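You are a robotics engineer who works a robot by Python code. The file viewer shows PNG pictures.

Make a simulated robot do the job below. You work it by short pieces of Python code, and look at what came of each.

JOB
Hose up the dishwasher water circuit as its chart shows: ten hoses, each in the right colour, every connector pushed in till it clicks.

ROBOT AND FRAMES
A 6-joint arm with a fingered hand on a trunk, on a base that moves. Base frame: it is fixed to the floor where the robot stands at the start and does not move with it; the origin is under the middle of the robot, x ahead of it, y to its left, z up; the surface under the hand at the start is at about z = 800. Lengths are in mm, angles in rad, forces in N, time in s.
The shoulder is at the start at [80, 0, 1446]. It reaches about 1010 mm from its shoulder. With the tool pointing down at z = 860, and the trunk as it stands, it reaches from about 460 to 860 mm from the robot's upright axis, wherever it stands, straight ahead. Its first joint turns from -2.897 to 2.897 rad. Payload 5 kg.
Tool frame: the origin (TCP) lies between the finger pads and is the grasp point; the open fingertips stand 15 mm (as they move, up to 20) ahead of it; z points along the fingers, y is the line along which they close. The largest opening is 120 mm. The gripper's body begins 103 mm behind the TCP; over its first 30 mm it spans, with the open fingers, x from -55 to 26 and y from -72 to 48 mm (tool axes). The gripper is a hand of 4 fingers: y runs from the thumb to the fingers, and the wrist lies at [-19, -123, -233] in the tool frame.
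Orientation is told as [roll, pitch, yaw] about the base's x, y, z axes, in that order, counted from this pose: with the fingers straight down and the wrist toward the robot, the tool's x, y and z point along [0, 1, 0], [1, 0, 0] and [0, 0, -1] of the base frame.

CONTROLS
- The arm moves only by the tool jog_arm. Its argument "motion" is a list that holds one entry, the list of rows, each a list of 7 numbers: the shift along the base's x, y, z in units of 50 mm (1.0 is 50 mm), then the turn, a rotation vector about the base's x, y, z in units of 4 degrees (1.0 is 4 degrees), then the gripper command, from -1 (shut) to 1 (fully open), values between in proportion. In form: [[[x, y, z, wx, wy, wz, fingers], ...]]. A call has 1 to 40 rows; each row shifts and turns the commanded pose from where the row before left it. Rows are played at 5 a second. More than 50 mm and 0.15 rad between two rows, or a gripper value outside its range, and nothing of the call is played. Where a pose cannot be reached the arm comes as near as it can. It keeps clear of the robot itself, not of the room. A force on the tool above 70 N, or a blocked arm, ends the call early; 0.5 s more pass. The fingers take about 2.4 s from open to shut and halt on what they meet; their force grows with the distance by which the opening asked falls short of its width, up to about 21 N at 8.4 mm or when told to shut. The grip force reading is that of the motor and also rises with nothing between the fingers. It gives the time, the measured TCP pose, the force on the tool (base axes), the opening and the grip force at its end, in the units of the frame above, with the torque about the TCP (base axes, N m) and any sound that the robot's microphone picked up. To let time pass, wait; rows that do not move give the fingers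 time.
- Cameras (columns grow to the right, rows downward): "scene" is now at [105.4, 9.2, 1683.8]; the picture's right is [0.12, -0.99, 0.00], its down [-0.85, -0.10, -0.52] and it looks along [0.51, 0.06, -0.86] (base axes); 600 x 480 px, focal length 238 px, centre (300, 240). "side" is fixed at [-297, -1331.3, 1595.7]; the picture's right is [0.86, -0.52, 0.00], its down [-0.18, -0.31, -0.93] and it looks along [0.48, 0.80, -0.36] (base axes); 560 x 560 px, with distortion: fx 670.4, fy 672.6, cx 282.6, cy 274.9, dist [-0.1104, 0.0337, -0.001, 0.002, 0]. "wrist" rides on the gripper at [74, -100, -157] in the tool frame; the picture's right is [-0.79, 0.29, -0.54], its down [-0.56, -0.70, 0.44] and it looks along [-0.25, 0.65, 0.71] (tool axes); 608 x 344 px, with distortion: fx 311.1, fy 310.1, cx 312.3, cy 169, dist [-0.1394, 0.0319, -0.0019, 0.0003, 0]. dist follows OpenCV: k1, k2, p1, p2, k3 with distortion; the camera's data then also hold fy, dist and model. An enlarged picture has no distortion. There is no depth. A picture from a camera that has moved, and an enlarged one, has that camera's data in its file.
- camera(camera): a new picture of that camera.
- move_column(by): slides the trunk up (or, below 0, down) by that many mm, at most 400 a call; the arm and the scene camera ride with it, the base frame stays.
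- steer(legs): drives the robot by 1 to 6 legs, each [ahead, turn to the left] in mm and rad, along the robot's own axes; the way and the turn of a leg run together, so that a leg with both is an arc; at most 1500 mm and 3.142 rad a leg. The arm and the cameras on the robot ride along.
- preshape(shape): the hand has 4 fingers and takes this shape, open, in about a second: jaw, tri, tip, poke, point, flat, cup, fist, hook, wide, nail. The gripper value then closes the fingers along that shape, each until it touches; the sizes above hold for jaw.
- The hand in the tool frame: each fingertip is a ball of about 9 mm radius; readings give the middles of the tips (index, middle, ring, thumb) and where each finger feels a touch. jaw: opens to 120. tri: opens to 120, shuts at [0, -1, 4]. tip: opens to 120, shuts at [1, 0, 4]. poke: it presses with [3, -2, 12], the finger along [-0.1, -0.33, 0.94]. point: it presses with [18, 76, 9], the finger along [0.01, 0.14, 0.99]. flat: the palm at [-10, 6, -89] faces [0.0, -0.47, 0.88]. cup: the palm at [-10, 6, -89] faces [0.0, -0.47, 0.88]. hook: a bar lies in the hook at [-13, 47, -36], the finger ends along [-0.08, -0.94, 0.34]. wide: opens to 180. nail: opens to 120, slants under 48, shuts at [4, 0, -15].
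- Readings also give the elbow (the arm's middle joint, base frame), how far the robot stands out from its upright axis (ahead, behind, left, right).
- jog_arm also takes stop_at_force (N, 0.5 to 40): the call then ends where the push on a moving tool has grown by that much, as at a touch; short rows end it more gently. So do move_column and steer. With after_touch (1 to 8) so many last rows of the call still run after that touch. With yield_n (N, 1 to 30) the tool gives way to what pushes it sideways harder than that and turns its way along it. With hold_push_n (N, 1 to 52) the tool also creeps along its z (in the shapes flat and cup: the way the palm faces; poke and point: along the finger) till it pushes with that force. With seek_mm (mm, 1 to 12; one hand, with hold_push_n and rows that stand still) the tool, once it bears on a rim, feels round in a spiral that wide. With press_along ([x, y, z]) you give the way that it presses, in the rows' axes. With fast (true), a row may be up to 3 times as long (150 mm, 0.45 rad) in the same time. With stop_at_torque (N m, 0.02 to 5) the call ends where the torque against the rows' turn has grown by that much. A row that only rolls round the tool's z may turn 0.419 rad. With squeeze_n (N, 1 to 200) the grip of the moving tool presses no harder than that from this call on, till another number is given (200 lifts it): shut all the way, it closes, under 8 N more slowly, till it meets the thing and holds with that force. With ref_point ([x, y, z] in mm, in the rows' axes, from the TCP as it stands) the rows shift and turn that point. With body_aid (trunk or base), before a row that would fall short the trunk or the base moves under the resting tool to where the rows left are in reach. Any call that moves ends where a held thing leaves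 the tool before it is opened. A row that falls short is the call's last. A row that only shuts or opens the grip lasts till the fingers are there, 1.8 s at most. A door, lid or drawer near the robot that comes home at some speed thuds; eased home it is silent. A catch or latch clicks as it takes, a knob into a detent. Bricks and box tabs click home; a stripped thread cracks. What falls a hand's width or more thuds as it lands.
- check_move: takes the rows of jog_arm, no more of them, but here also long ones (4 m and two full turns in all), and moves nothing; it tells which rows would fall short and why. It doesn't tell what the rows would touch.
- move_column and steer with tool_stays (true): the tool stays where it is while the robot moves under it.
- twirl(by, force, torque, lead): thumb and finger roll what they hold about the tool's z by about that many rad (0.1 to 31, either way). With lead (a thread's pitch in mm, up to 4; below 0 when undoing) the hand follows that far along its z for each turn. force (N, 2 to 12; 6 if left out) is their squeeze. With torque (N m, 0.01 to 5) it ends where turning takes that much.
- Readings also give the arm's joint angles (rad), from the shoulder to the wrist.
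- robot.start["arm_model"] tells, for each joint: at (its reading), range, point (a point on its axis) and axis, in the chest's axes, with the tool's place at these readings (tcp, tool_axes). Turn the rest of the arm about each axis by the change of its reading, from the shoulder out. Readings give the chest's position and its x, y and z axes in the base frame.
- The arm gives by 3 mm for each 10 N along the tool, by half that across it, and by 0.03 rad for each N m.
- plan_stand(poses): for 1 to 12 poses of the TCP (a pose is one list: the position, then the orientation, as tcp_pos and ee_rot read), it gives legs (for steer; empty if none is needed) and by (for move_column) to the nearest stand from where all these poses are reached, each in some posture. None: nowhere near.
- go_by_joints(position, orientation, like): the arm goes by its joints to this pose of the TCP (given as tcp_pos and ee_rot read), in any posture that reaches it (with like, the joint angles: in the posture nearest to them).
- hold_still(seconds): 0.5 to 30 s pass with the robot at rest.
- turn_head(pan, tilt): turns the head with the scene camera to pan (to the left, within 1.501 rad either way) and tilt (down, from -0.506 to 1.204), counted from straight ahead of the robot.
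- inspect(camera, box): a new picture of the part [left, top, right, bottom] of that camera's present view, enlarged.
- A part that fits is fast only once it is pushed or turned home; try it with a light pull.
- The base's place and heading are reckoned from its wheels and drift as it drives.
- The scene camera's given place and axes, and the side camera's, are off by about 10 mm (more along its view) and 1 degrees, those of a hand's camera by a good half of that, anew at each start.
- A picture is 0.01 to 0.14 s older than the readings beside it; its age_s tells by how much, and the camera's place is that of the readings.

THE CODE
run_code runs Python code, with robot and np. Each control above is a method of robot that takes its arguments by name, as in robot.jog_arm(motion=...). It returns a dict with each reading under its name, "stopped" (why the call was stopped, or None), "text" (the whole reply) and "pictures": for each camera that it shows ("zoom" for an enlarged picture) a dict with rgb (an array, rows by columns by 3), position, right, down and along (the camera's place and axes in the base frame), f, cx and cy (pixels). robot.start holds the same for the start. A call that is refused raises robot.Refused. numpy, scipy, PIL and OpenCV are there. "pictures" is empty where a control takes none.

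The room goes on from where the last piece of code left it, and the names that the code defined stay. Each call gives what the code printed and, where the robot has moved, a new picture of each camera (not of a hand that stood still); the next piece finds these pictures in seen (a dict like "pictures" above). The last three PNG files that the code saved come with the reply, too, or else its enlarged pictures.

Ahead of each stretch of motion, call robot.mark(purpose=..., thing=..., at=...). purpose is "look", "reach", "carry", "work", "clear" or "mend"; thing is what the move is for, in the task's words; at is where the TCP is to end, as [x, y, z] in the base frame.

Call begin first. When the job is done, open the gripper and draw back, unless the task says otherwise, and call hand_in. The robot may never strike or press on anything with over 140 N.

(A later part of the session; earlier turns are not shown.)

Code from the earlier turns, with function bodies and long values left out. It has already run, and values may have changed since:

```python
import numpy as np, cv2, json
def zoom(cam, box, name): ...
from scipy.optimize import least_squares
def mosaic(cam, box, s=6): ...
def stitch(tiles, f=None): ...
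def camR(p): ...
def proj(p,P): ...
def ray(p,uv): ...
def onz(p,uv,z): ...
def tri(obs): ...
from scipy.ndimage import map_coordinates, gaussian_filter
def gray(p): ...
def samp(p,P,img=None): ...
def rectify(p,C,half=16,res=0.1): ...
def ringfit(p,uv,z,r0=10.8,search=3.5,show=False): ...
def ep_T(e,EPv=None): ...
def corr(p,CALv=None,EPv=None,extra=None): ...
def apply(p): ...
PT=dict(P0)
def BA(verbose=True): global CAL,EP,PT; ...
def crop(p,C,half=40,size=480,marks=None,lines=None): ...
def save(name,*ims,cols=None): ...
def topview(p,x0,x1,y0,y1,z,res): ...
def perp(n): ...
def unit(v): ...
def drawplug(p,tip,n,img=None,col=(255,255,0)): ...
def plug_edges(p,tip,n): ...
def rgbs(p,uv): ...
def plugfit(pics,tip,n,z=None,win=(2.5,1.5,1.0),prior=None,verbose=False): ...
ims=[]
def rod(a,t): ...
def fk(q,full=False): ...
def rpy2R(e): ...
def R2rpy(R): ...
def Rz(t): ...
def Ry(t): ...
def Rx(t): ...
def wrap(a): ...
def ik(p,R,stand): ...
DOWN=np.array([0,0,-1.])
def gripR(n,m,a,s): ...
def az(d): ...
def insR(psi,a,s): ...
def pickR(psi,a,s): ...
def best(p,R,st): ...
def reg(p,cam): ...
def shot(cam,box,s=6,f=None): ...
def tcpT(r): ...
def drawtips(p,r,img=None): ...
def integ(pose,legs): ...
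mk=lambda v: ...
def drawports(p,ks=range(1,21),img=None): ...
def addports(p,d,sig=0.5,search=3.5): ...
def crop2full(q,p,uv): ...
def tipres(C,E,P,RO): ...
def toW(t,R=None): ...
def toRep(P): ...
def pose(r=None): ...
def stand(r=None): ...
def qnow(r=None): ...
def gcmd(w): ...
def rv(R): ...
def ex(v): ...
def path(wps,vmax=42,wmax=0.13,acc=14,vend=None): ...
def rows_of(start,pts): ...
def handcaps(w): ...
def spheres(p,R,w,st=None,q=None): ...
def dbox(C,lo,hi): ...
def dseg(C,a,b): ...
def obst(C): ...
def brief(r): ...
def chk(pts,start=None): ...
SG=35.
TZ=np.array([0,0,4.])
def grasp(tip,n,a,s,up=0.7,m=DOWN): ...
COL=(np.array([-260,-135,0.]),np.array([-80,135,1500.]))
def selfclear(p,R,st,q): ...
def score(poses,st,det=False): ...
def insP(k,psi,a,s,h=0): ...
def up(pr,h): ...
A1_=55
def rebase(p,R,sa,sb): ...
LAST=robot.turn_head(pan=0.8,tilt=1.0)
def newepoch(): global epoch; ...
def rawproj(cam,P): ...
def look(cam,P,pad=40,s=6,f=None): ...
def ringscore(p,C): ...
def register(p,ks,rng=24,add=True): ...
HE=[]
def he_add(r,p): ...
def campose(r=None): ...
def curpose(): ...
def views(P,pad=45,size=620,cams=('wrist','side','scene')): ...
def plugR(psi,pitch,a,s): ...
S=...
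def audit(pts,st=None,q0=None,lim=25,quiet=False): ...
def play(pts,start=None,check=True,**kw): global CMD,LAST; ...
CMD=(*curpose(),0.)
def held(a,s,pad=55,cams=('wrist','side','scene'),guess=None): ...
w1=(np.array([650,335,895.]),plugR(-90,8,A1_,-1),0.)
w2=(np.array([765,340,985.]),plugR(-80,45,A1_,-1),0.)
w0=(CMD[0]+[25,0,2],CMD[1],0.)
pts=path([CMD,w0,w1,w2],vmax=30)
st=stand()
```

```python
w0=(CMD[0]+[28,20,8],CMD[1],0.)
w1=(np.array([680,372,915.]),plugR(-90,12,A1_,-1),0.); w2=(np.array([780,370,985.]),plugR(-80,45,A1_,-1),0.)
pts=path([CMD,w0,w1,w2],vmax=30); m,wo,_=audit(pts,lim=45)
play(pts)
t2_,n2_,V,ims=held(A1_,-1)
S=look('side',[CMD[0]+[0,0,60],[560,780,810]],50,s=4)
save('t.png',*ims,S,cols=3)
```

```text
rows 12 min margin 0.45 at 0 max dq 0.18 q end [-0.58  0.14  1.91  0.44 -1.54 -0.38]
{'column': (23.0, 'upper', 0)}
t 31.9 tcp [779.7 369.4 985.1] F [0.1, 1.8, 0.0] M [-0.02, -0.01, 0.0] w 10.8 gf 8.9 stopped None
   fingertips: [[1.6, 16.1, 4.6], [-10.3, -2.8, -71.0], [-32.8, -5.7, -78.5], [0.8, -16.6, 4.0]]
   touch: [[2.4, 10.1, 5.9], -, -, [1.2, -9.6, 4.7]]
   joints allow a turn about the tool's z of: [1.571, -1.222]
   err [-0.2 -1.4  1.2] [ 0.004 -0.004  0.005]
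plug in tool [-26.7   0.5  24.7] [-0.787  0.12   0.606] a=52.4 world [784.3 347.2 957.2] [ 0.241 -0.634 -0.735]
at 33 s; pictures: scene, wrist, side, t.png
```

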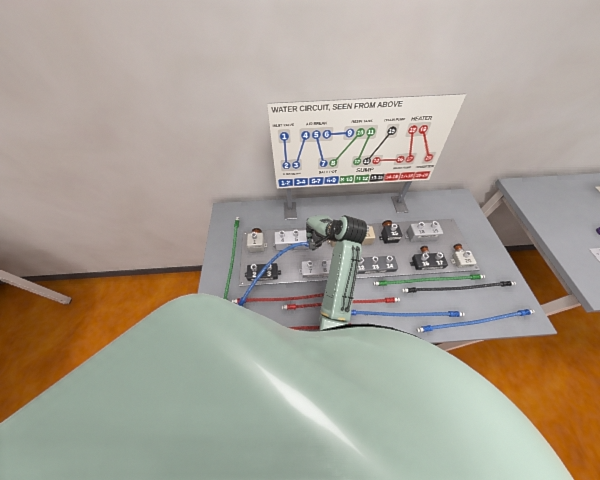

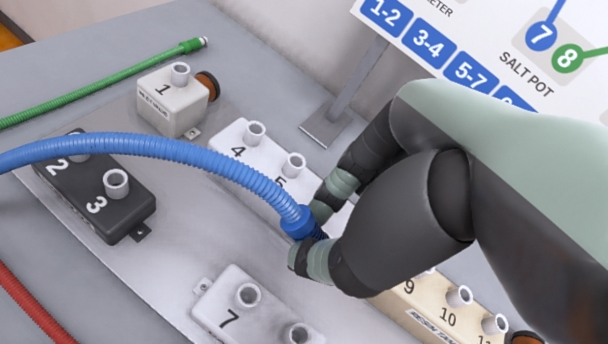

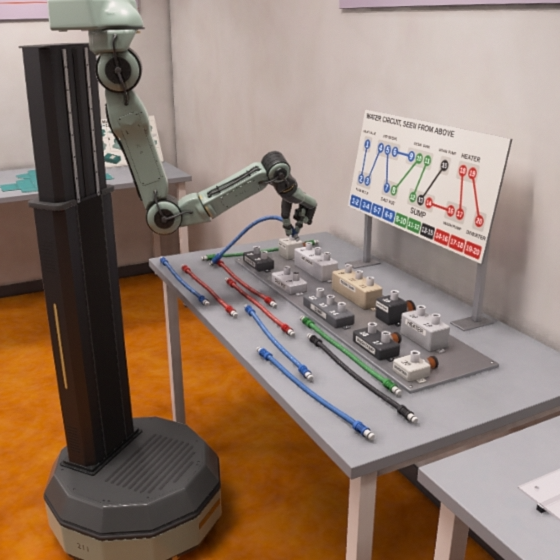

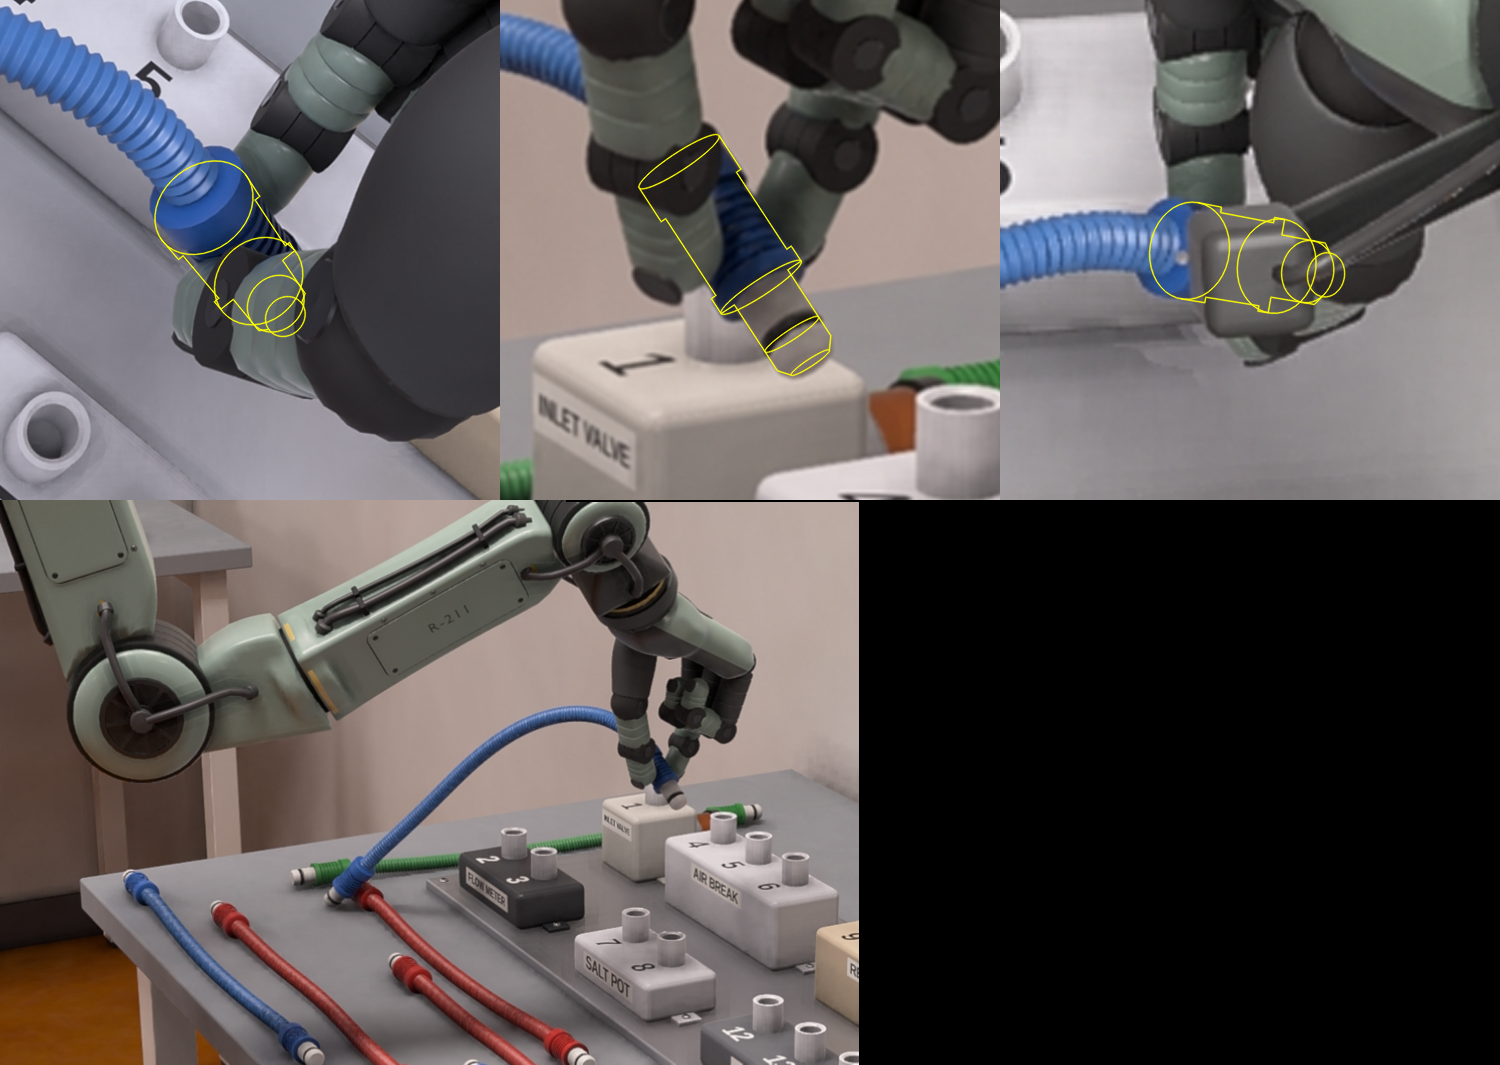

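```python
SHAPES=[(look('side',[CMD[0]+[0,0,60],[560,780,810]],50,s=5),look('scene',[CMD[0]+[0,0,60],[560,780,810]],50),t2_,n2_)]
def plug_edges(p,tip,n):
    v=unit(tip-n*27-p['position']); side=unit(np.cross(n,v)); front=np.cross(n,side)
    if front@v>0: front=-front
    P=[];D=[];K=[]
    for sg in (1,-1):
        for s in (3.5,5,10,12,14,16,18): P.append(tip-n*s+sg*7*side); D.append(sg*side); K.append('n')
        for s in (21,22,23,46,47.5,49,50.5,52): P.append(tip-n*s+sg*10.5*side); D.append(sg*side); K.append('c')
        for s in (27,30,33,36,39,42): P.append(tip-n*s+sg*9.3*side); D.append(sg*side); K.append('r')
    toward=(n@v)<0
    for t in np.linspace(-1.1,1.1,7):
        u=np.cos(t)*front+np.sin(t)*side; ub=-np.cos(t)*front+np.sin(t)*side
        P.append(tip-n*7.5+7*u); D.append(n); K.append('o')
        P.append(tip-n*20+(7 if toward else 10.5)*u); D.append(n); K.append('f')
        if abs(n@v)<0.6: P.append(tip+5*(ub if toward else u)); D.append(n); K.append('t')
    for t in (-1.4,-1.2,-1.0,-.8,.8,1.0,1.2,1.4):
        u=np.cos(t)*front+np.sin(t)*side; ub=-np.cos(t)*front+np.sin(t)*side
        w=u if toward else ub
        P.append(tip-n*53.3+10.4*w); D.append(w if abs(n@v)>.4 else -n); K.append('e')
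    return np.array(P),np.array(D),np.array(K)
def hidden(p,P,occ):
    if occ is None: return np.zeros(len(P),bool)
    C,r=occ; o=p['position']; d=P-o; L=np.linalg.norm(d,axis=1); d/=L[:,None]
    t=np.minimum((C-o)@d.T,L[None]); dist=np.linalg.norm(o+t[...,None]*d[None]-C[:,None],axis=2)
    return ((dist<r[:,None])&(t>25)).any(0)
def plugfit(pics,tip,n,z=None,win=(2.5,1.5,1.0),prior=None,occ=None):
    tip=np.array(tip,float); n=unit(n); tip0=tip.copy(); n0=n.copy()
    for w in win:
        items=[]
        for p in pics:
            P,D,K=plug_edges(p,tip,n); uv=proj(p,P); d=proj(p,P+D)-uv
            mmpx=p['f']/((tip-p['position'])@p['along']); d/=np.linalg.norm(d,axis=1)[:,None]
            t=np.arange(-w-0.6,w+0.61,0.1)*mmpx
            c=rgbs(p,uv[:,None,:]+d[:,None,:]*t[None,:,None])
            g=np.linalg.norm(gaussian_filter(c,(0,3,0),order=(0,1,0),mode='nearest'),axis=2)
            dark=gaussian_filter(c.mean(2),(0,7),order=(0,2),mode='nearest')*7
            g[K=='o']=dark[K=='o'].clip(0,None)
            g[:,:6]=0; g[:,-6:]=0
            i=g.argmax(1); wt=np.tanh(g.max(1)/3)*((i>6)&(i<len(t)-7))*np.where(K=='r',.5,1)*~hidden(p,P,occ)
            # freeze the model points in plug coordinates
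            a,b=perp(n); items.append((p,uv+d*t[i][:,None],d,wt,mmpx,P-tip))
        a,b=perp(n); mid=tip-n*27
        def mk(x):
            D_=ex(a*x[3]/27+b*x[4]/27); nn=D_@n; return mid+x[:3]+nn*27,nn,D_
        def f(x):
            t_,n_,D_=mk(x); r=[]
            for p,uv,d,wt,mmpx,L in items: r.append(wt*((proj(p,t_+L@D_.T)-uv)*d).sum(1)/mmpx)
            if z is not None: r.append([(t_[2]-z)*10,n_[2]*300])
            r.append((t_-tip0)*0.03); r.append((n_-n0)*0.8)
            if prior is not None: r.append(prior(t_,n_))
            return np.concatenate(r)
        res=least_squares(f,np.zeros(5),loss='cauchy',f_scale=0.35)
        tip,n,_=mk(res.x)
    return tip,n
def occl():
    p,R=curpose(); C,r,nm=spheres(p,R,max(LAST['gripper_width'],14),stand(),qnow()); return C,r
def held(a,s,pad=50,cams=('wrist','side','scene'),guess=None,at=None):
    p,R=curpose(); NT=np.array([s*np.sin(np.radians(a)),0,np.cos(np.radians(a))]); n_=R@NT; t_=p+R@TZ+n_*SG
    if guess is not None: t_=p+R@guess[0]; n_=R@guess[1]
    c=t_-n_*20
    V=views(c,pad+5,cams=cams)
    t2_,n2_=plugfit(V,t_,n_,win=(4,2.5,1.5,1),occ=occl()); nt=R.T@n2_
    print('plug in tool',(R.T@(t2_-p)).round(1),nt.round(3),'a=%.1f'%np.degrees(np.arctan2(s*nt[0],nt[2])),'world',t2_.round(1),n2_.round(3))
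    return t2_,n2_,V,[drawports(q,img=drawplug(q,t2_,n2_)) for q in [crop(v,c,pad,560) for v in V]]
w1=(np.array([880,480,985.]),plugR(-78,72,A1_,-1),0.)
hp,hR=insP(1,-80,A1_,-1,h=20+14); w2=(hp+[0,-8,25],plugR(-80,88,A1_,-1),0.)
pts=path([CMD,w1,w2,(hp,hR,0.)],vmax=30,vend=6); m,wo,_=audit(pts,lim=45)
play(pts)
t2_,n2_,V,ims=held(A1_,-1); print(t2_-PT[1])
S=look('side',[CMD[0]+[0,0,100],[560,780,810]],50,s=4)
save('t.png',*ims,S,cols=3)
```

```text
rows 13 min margin 0.47 at 0 max dq 0.10 q end [-0.82  0.48  0.97  1.1  -1.12 -0.3 ]
{'ports': (37.4, 'thumb', 12)}
t 35.9 tcp [916.5 588.9 944.1] F [0.9, -0.5, -0.1] M [-0.06, 0.0, 0.02] w 10.7 gf 9.1 stopped None
   fingertips: [[1.6, 14.4, 4.7], [-10.3, -2.8, -71.0], [-32.8, -5.7, -78.5], [0.8, -16.6, 4.0]]
   touch: [[1.4, 9.0, 5.7], -, -, [1.3, -10.2, 4.8]]
   joints allow a turn about the tool's z of: [1.92, -0.349]
   err [-0.7 -0.5  0.4] [ 0.004 -0.004 -0.003]
plug in tool [-30.6  -1.1  20.4] [-0.907 -0.009  0.421] a=65.1 world [916.4 587.7 907.9] [ 0.025 -0.171 -0.985]
[-0.8496035  -4.47807783 14.79256954]
at 37 s; pictures: scene, wrist, side, t.png
```

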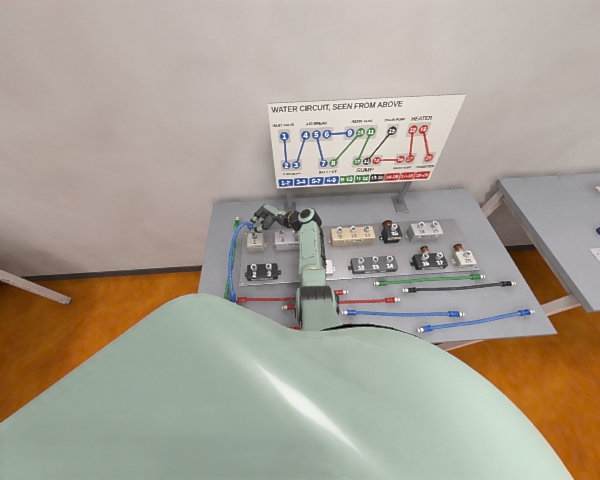

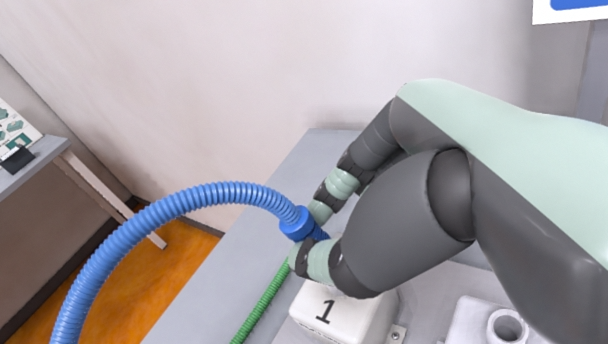

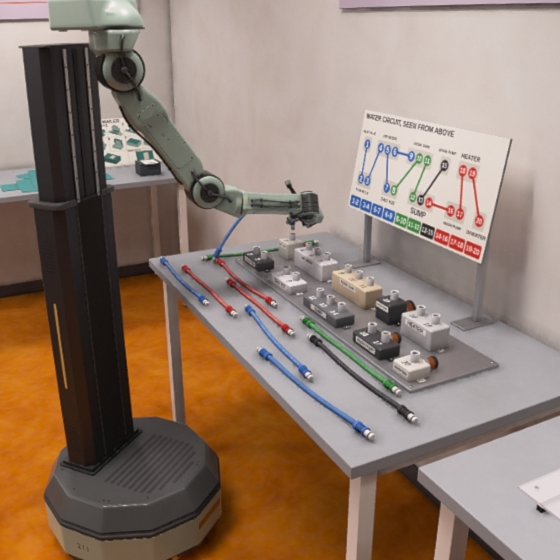

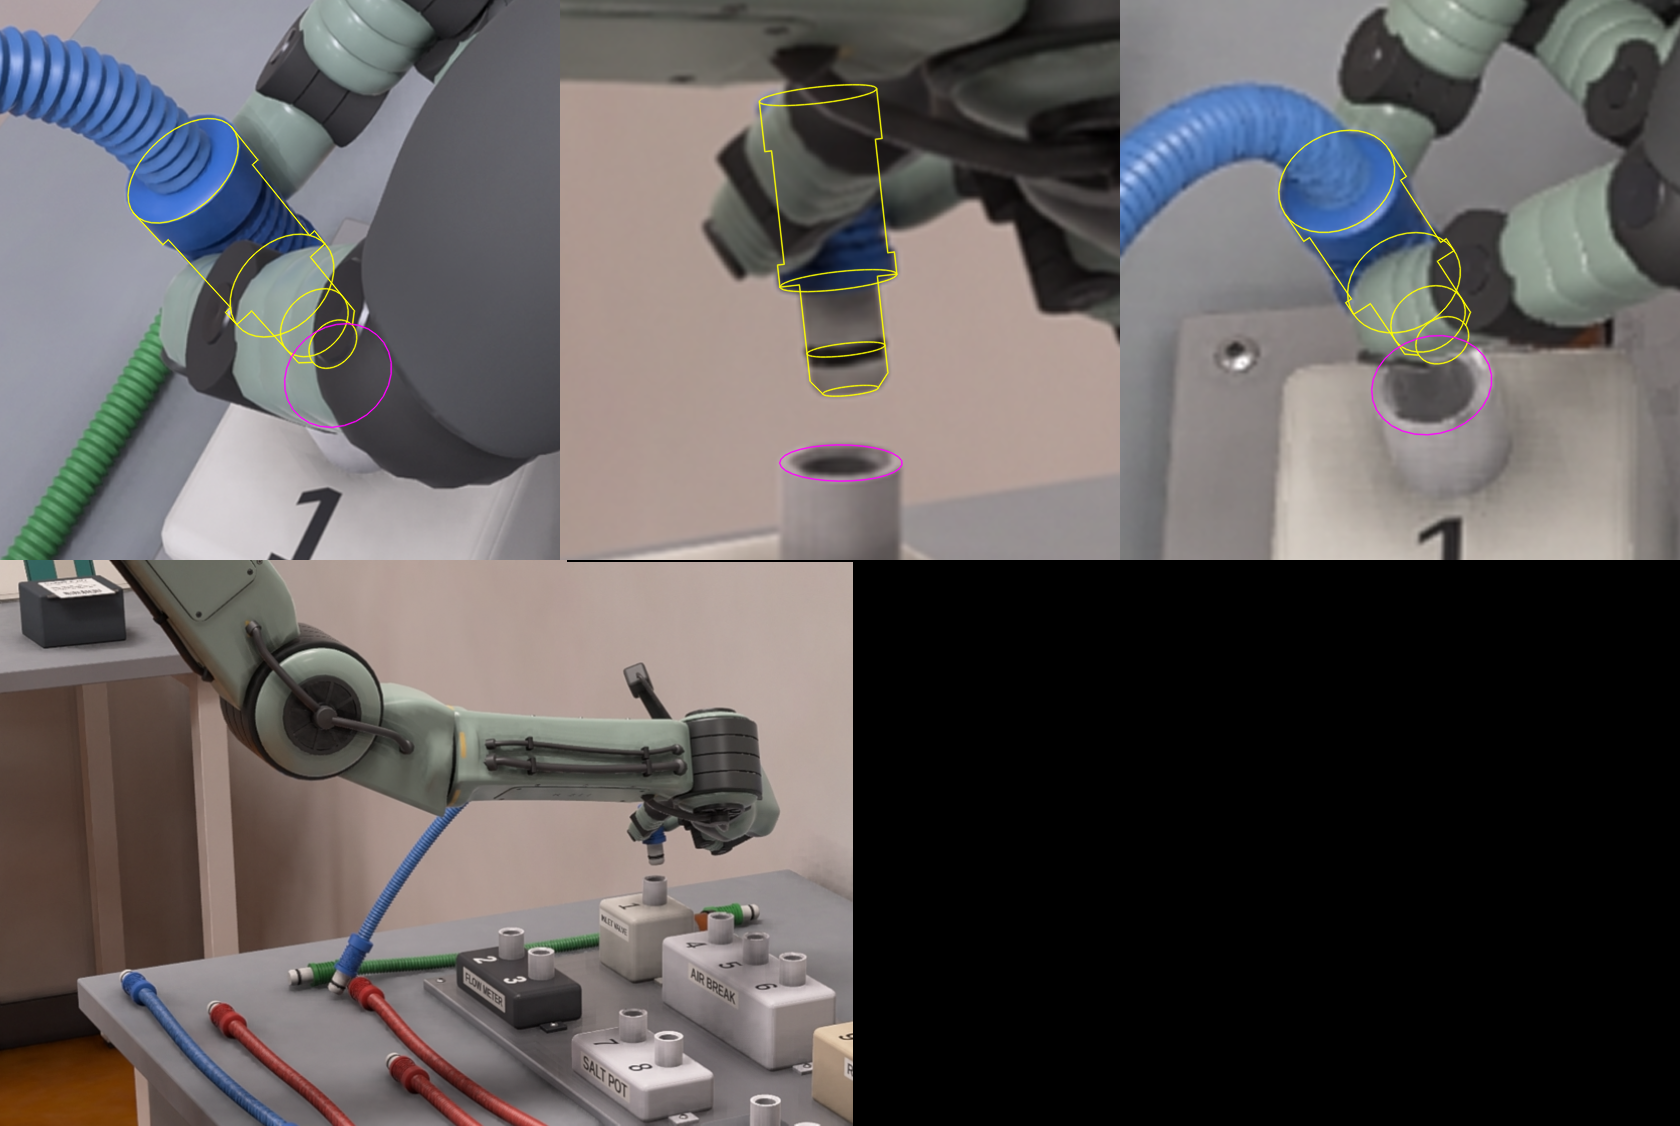

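```python
SHAPES.append((look('side',[CMD[0]+[0,0,100],[560,780,810]],50,s=5),look('scene',[CMD[0]+[0,0,100],[560,780,810]],50),t2_,n2_))
def rot_between(a,b):
    v=np.cross(a,b); s=np.linalg.norm(v); return v/max(s,1e-9)*np.arctan2(s,a@b)
def aligned(tipw,nw,k,h,frac=1.0,base=None):
    """commanded pose that puts the held plug's tip h above port k, upright"""
    p,R=(base or CMD)[:2]; D=ex(rot_between(nw,DOWN)*frac); return PT[k]+[0,0,h]+D@(p-tipw),D@R,0.
a1=aligned(t2_,n2_,1,6,0.9); a2=aligned(t2_,n2_,1,1.0,0.9); a3=aligned(t2_,n2_,1,-20,0.9)
pts=path([CMD,a1,a2],vmax=8,wmax=.06,acc=4); audit(pts+[a3],lim=45)
G_=(CMD[1].T@(t2_-CMD[0]),CMD[1].T@n2_)
play(pts)
t2_,n2_,V,ims=held(A1_,-1,guess=G_); print(t2_-PT[1])
save('t.png',*ims)
```

```text
rows 6 min margin 0.09 at 5 max dq 0.22 q end [-0.8   0.65  0.44  1.4  -1.09 -0.66]
{'blk1': (25.3, 'curl', 5), 'blk4': (29.3, 'curl', 5), 'ports': (5.8, 'thumb', 5)}
t 38.1 tcp [918.2 587.6 931.3] F [0.3, 0.1, -0.8] M [-0.01, 0.0, -0.03] w 9.2 gf 9.4 stopped None
   fingertips: [[10.0, 15.3, 6.3], [-10.3, -2.8, -71.0], [-32.8, -5.7, -78.5], [-6.2, -12.4, 1.5]]
   touch: [[6.8, 10.9, 6.2], -, -, [-2.3, -7.0, 1.9]]
   joints allow a turn about the tool's z of: [1.745, 0.0]
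   err [-0.8 -0.4  1.8] [ 0.002 -0.006 -0.002]
plug in tool [-29.8  -1.7  17.9] [-0.928  0.024  0.372] a=68.1 world [916.8 590.2 897.4] [ 0.046 -0.065 -0.997]
[-0.38520202 -1.95141762  4.30919085]
at 39 s; pictures: scene, wrist, side, t.png
```

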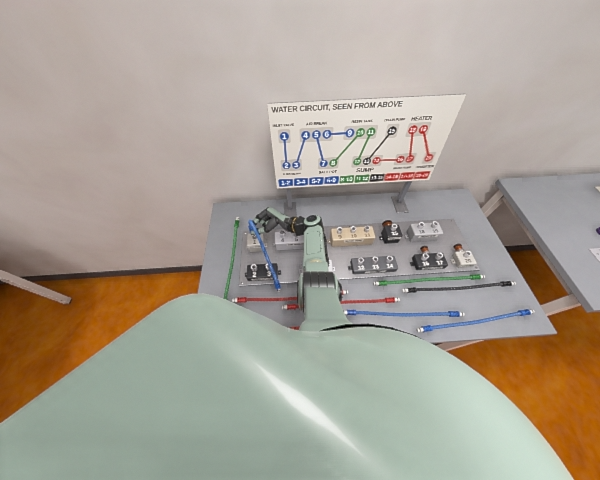

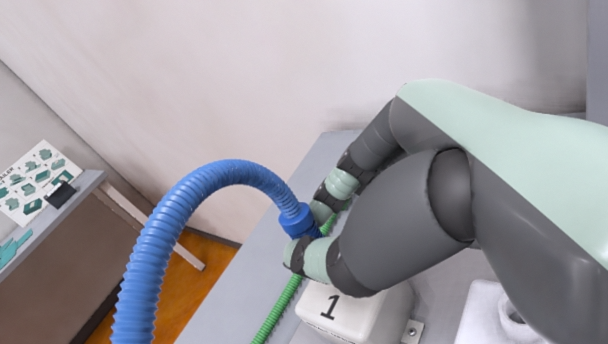

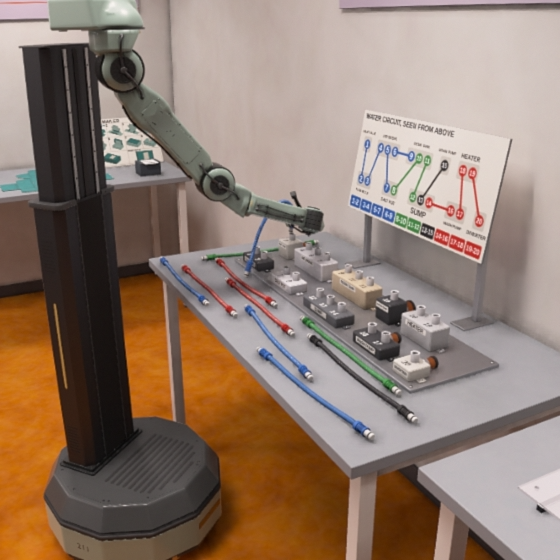

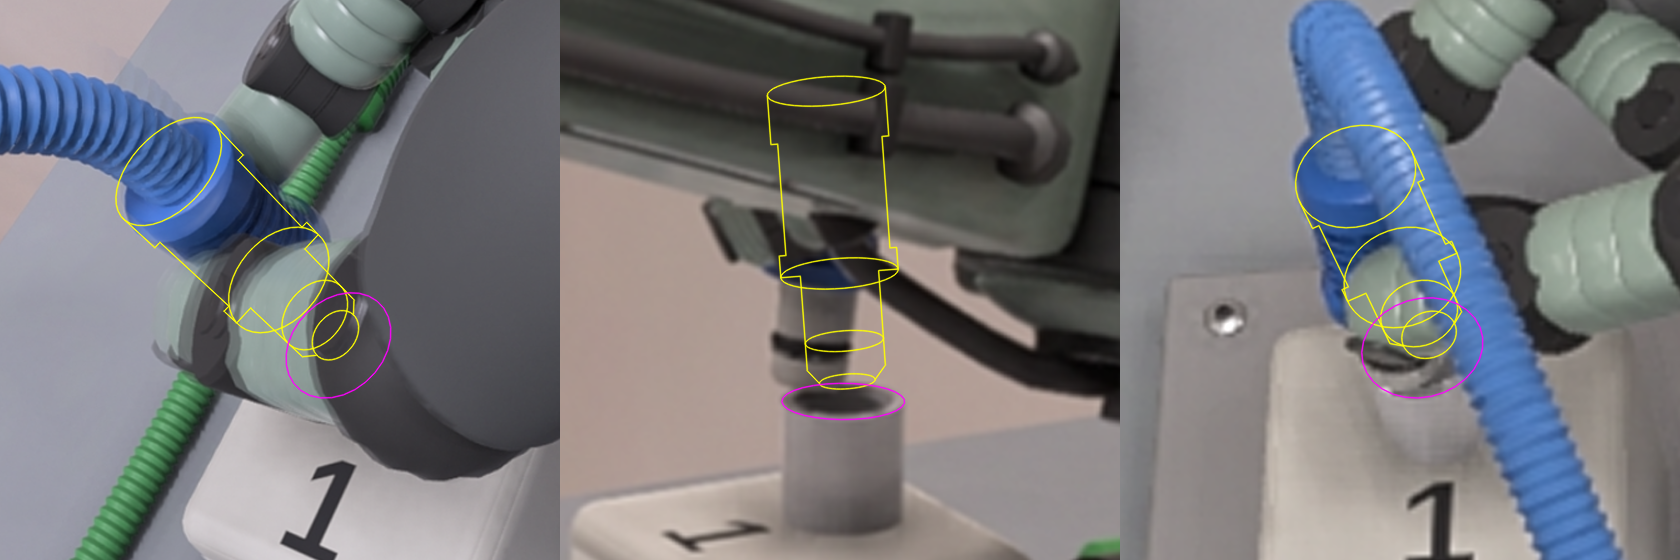

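```python
LAST=robot.hold_still(seconds=1.0); brief(LAST)
t2_,n2_,V,ims=held(A1_,-1,guess=G_); print(t2_-PT[1])
S=look('side',[CMD[0]+[0,0,120],[620,560,810]],50,s=5); S2=look('scene',[CMD[0]+[0,0,120],[620,560,810],[620,700,810]],60)
save('t.png',*[crop(v,t2_-n2_*20,50,560) for v in V],S,S2,cols=3)
```

```text
t 40.1 tcp [918.3 587.6 931.2] F [-0.4, 0.4, -0.3] M [0.03, -0.05, -0.03] w 10.0 gf 9.4 stopped None
   mean force: [0.09, 0.07, -0.41]
   fingertips: [[1.7, 15.9, 6.0], [-10.3, -2.8, -71.0], [-32.8, -5.7, -78.5], [1.3, -16.7, 3.4]]
   touch: [[2.7, 10.4, 5.9], -, -, [0.9, -9.8, 4.8]]
plug in tool [-29.8  -2.2  23.1] [-0.885 -0.042  0.464] a=62.3 world [915.7 594.7 895. ] [-0.037  0.023 -0.999]
[-1.54971408  2.55239183  1.93109422]
at 40 s; pictures: scene, wrist, side, t.png
```

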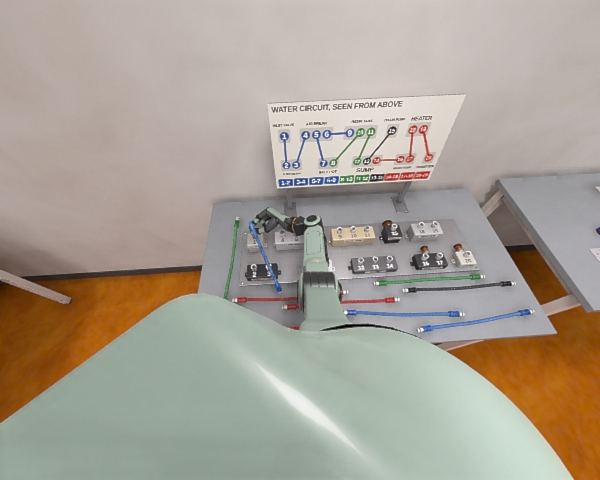

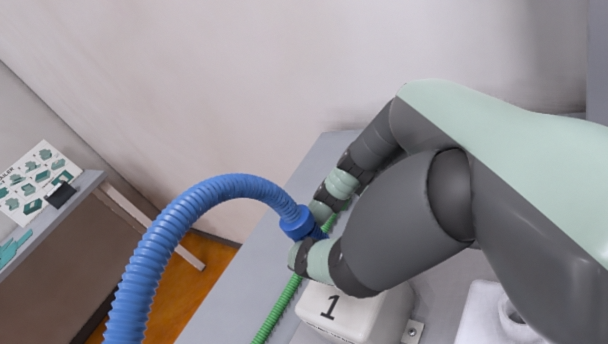

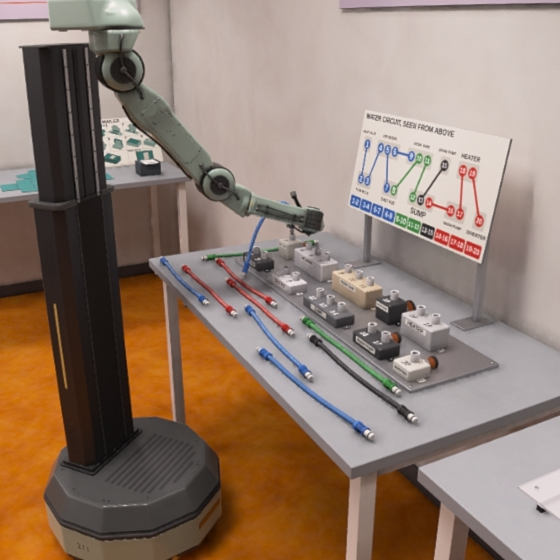

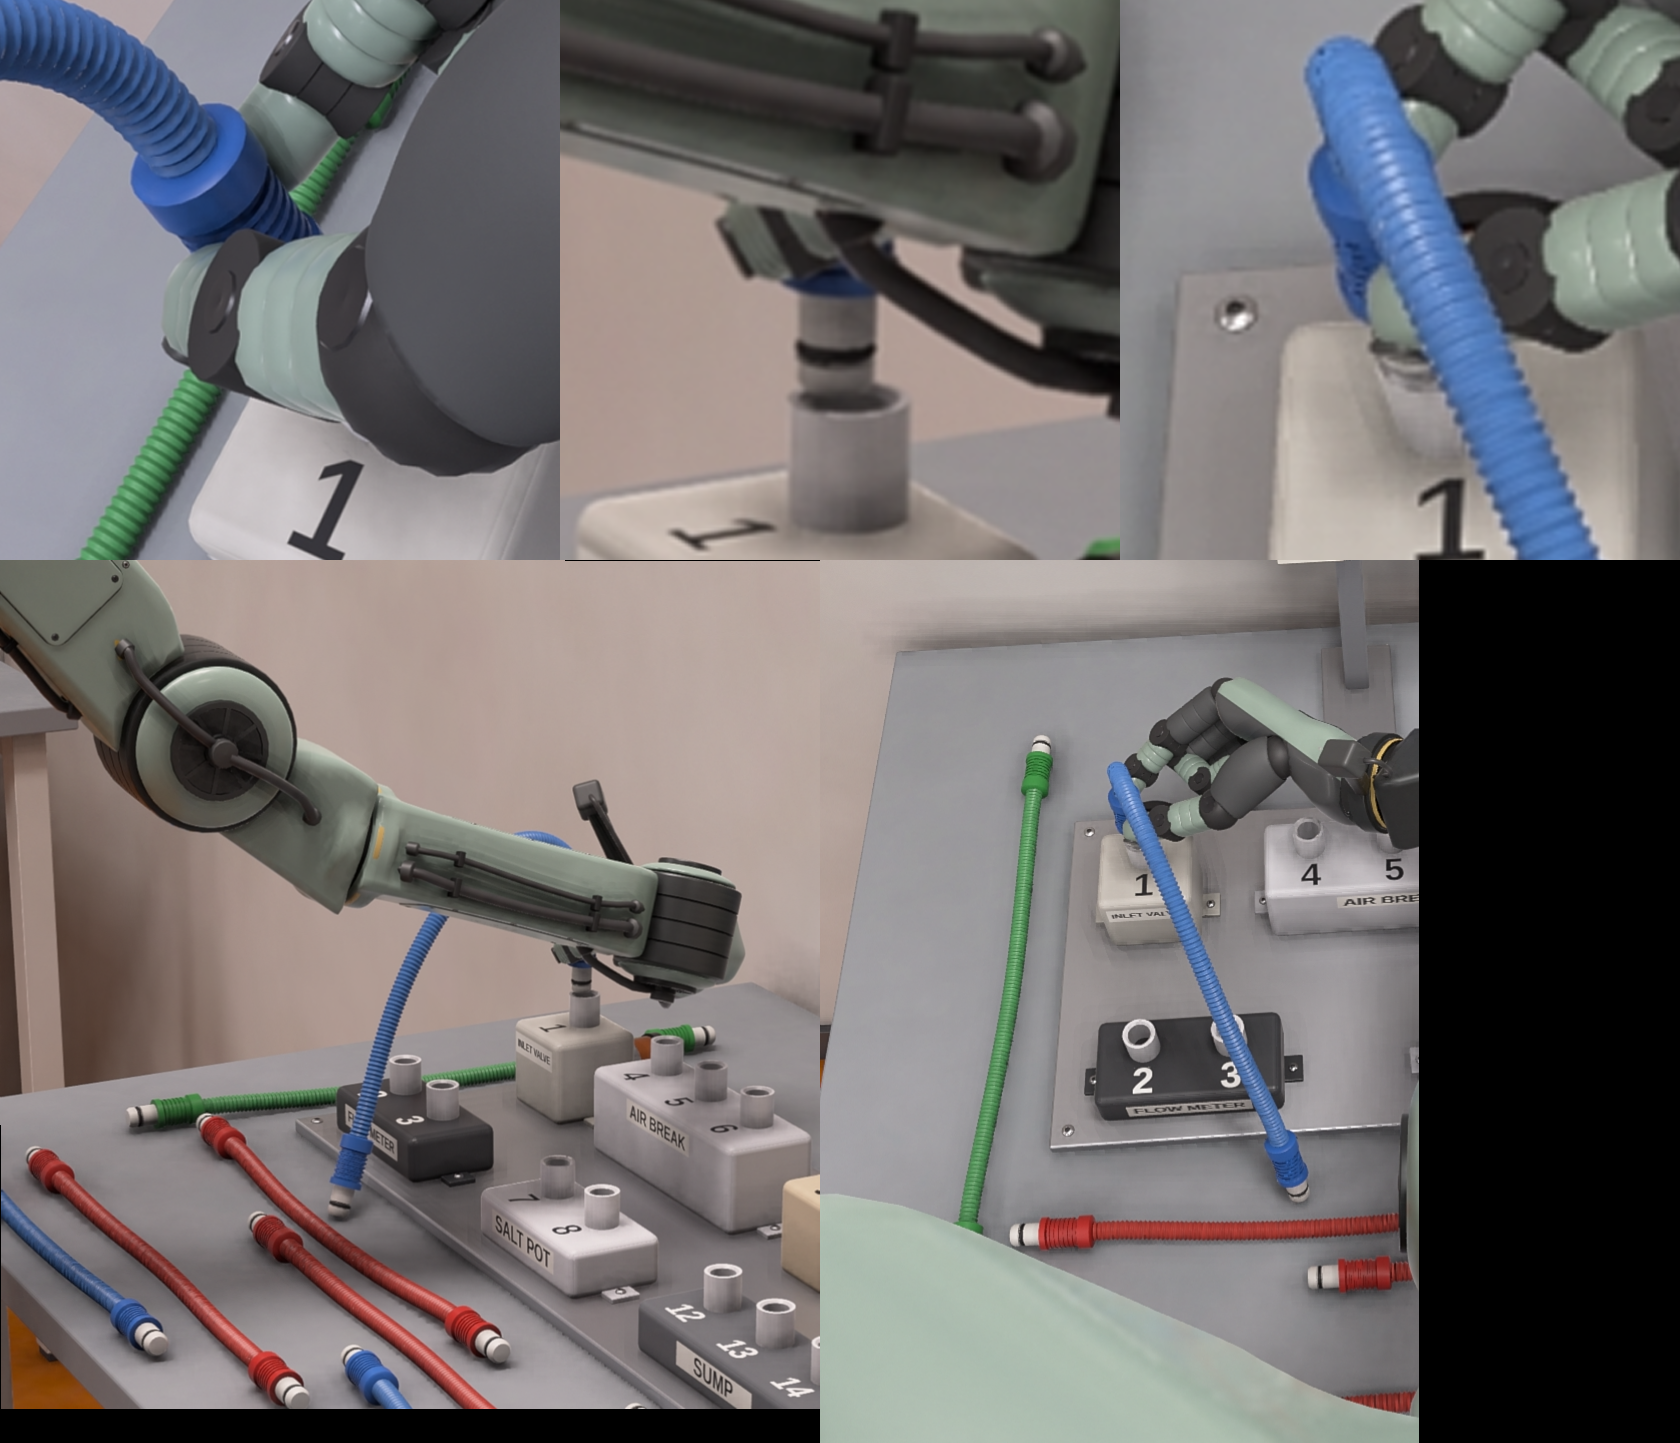

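```python
p,R=curpose(); off=CMD[0]-p; print(off)
d=PT[1]-t2_; 
b1=(CMD[0]+[d[0],d[1],0],CMD[1],0.)
pts=[b1]+[(b1[0]+[0,0,-2.*i],CMD[1],0.) for i in range(1,7)]
full=pts+[(b1[0]+[0,0,-12-2.*i],CMD[1],0.) for i in range(1,9)]
audit(full); chk(full)
robot.mark(purpose='work',thing='blue hose connector into port 1',at=toRep(b1[0]+[0,0,-22]).round().tolist())
play(pts,stop_at_force=8)
S=look('side',PT[1]+[0,0,15],40); W_=look('wrist',PT[1]+[0,0,25],50,s=3)
save('t.png',crop(S,PT[1]+[0,0,10],40,560),crop(W_,PT[1]+[0,0,25],45,560))
```

```text
[ 0.70744826  0.37426848 -1.6866492 ]
rows 15 min margin -9.00 at 14 max dq 0.05 q end [-0.79  0.7   0.31  1.44 -1.08 -0.74]
{'blk1': (19.9, 'thumb', 14), 'blk4': (22.0, 'curl', 14), 'ports': (0.3, 'thumb', 14)}
every row is in reach
fingertips at the last pose, as now bent (base frame): [[926.0, 606.0, 902.0], [920.0, 530.0, 923.0], [921.0, 513.0, 907.0], [894.0, 598.0, 902.0]]
t 42.2 tcp [921.2 585.8 919.3] F [-0.1, -0.6, 3.3] M [0.04, 0.03, -0.03] w 10.8 gf 21.4 stopped None
   fingertips: [[1.5, 15.3, 5.1], [-10.3, -2.8, -71.0], [-32.8, -5.7, -78.5], [1.3, -16.7, 3.4]]
   touch: [[2.2, 9.2, 6.1], -, -, [1.7, -10.4, 4.8]]
   joints allow a turn about the tool's z of: [1.571, 0.0]
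   err [0.5 0.1 0.8] [ 0.003 -0.006 -0.   ]
at 42 s; pictures: scene, wrist, side, t.png
```

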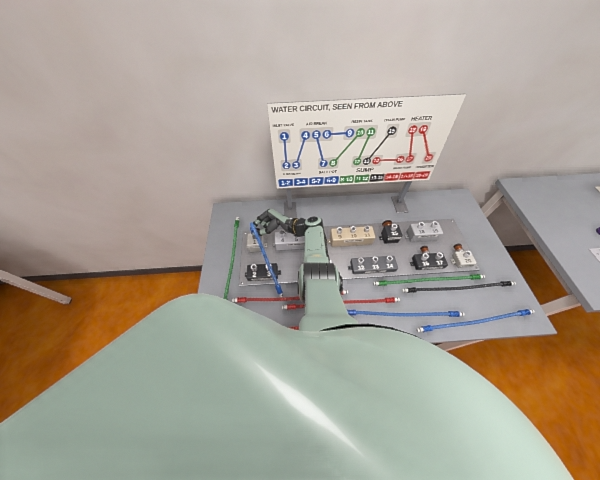

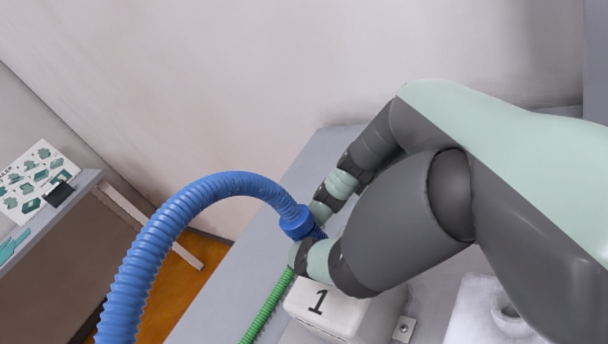

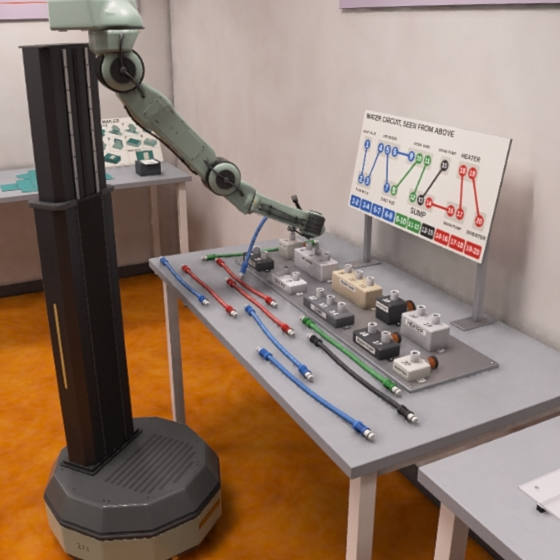

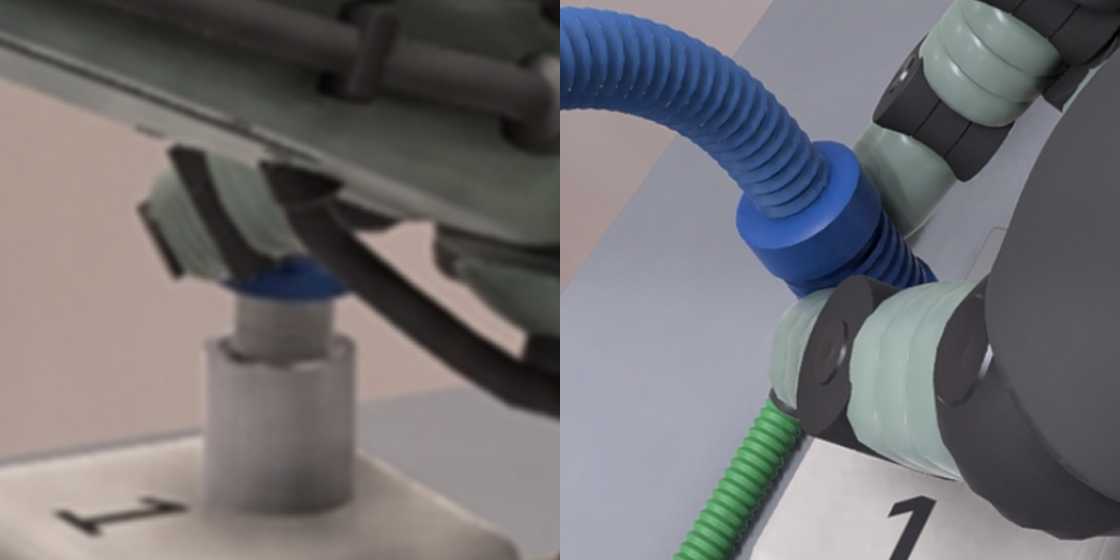

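```python
pts=[(CMD[0]+[0,0,-1.5*i],CMD[1],0.) for i in range(1,11)]
play(pts,stop_at_force=18); print(LAST['text'])
S=look('side',PT[1]+[0,0,15],40); W_=look('wrist',PT[1]+[0,0,25],50,s=3)
save('t.png',crop(S,PT[1]+[0,0,10],40,560),crop(W_,PT[1]+[0,0,25],45,560))
```

```text
t 44.6 tcp [920.2 584.4 907.9] F [-2.8, -0.6, 8.0] M [0.03, 0.06, 0.05] w 10.3 gf 20.7 stopped None
   fingertips: [[6.3, 14.9, 5.8], [-10.3, -2.8, -71.0], [-32.8, -5.7, -78.5], [3.5, -16.8, 4.2]]
   touch: [[6.2, 9.7, 6.3], -, -, [4.5, -9.7, 5.5]]
   joints allow a turn about the tool's z of: [0.0, 0.0]
   err [-0.8 -0.8  4. ] [ 0.003 -0.005  0.001]
time_s: 44.6
tcp_pos: [910.5, 596.2, 907.9]
ee_rot: [1.117, -0.011, 0.175]
ft_force: [-2.8, -0.6, 8.0]
moment: [0.03, 0.06, 0.05]
gripper_width: 10.3
grip_force: 20.7
shape: tip
fingertips: [[6.3, 14.9, 5.8], [-10.3, -2.8, -71.0], [-32.8, -5.7, -78.5], [3.5, -16.8, 4.2]]
touch: [[6.2, 9.7, 6.3], -, -, [4.5, -9.7, 5.5]]
joint angles: [-0.789, 0.719, 0.0, 0.278, 1.449, -1.086, -0.77]
elbow: [567.7, 405.4, 1204.7]
joints allow a turn about the tool's z of: [0.0, 0.0]
trunk travel left (down, up): [-765.0, 75.0]
robot x, y, heading: [229.1, 515.5, -0.948]
stands out: [536.0, 296.0, 636.0, 338.0]
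chest position: [225.5, 515.1, 1487.4]
chest axes: [[0.5816, -0.8135, 0.0004], [0.8135, 0.5816, 0.001], [-0.0011, -0.0002, 1.0]]
head pan, tilt: [0.801, 1.0]
at 45 s; pictures: scene, wrist, side, t.png
```

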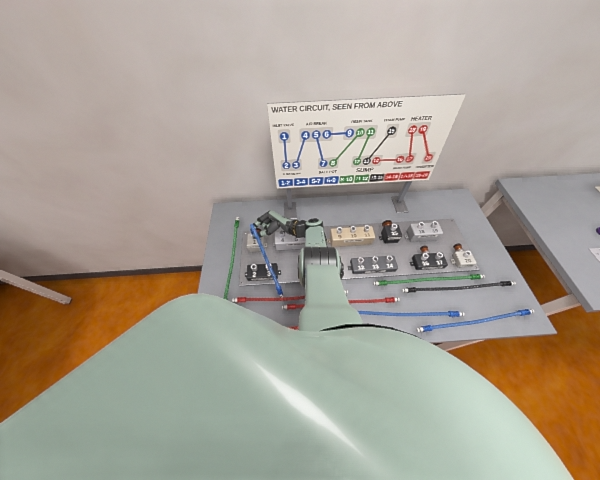

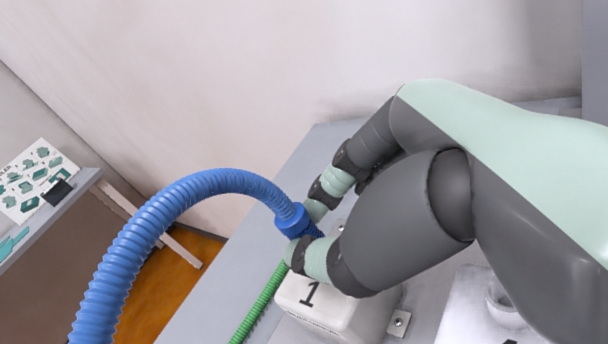

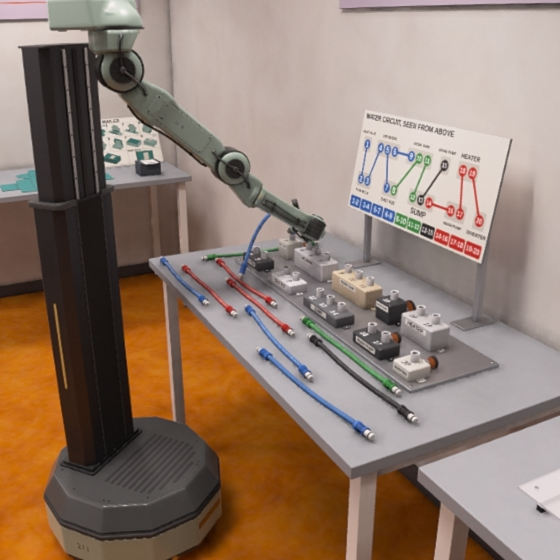

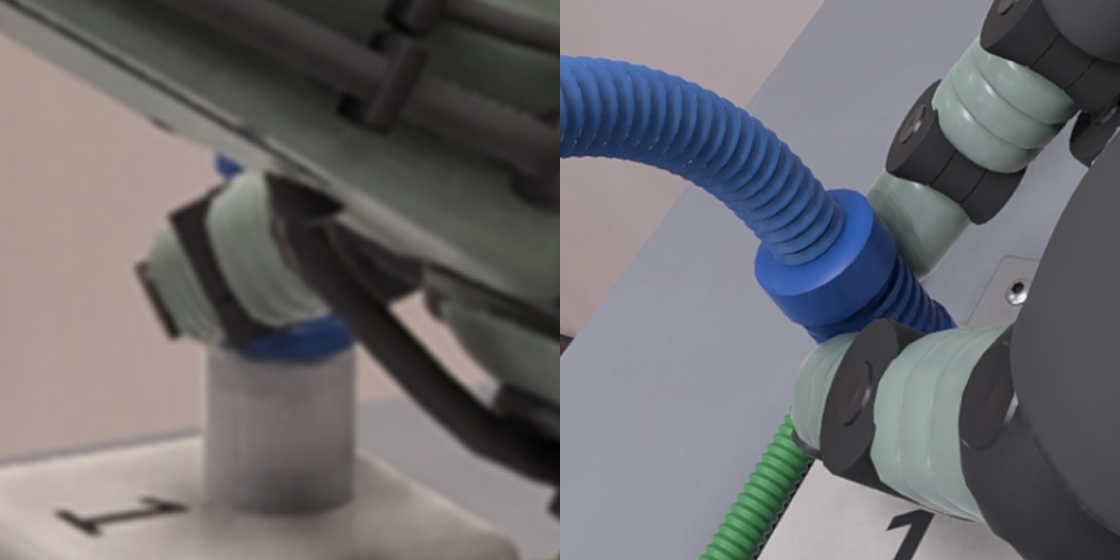

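```python
LAST=robot.move_column(by=-7,stop_at_force=14); print(LAST['text'])
S=look('side',PT[1]+[0,0,15],40); W_=look('wrist',PT[1]+[0,0,25],50,s=3)
save('t.png',*[drawplug(q,PT[1]-[0,0,20],DOWN) for q in (crop(S,PT[1]+[0,0,10],40,560),crop(W_,PT[1]+[0,0,25],45,560))])
```

```text
time_s: 45.7
tcp_pos: [911.0, 596.8, 903.6]
ee_rot: [1.124, -0.015, 0.175]
ft_force: [-4.3, -0.5, 16.4]
moment: [0.04, 0.0, 0.02]
gripper_width: 10.4
grip_force: 21.6
shape: tip
fingertips: [[5.5, 13.8, 5.7], [-10.3, -2.8, -71.0], [-32.8, -5.7, -78.5], [6.8, -16.9, 4.2]]
touch: [[5.7, 8.3, 6.7], -, -, [6.1, -9.2, 4.8]]
joint angles: [-0.789, 0.73, 0.0, 0.262, 1.459, -1.089, -0.78]
elbow: [569.0, 400.2, 1201.5]
trunk travel left (down, up): [-758.0, 82.0]
robot x, y, heading: [229.1, 515.5, -0.948]
stands out: [537.0, 296.0, 636.0, 338.0]
chest position: [222.9, 515.1, 1481.2]
chest axes: [[0.5816, -0.8135, 0.0009], [0.8135, 0.5816, 0.0018], [-0.002, -0.0003, 1.0]]
head pan, tilt: [0.801, 1.0]
heard: snap
at 46 s; pictures: scene, wrist, side, t.png
```

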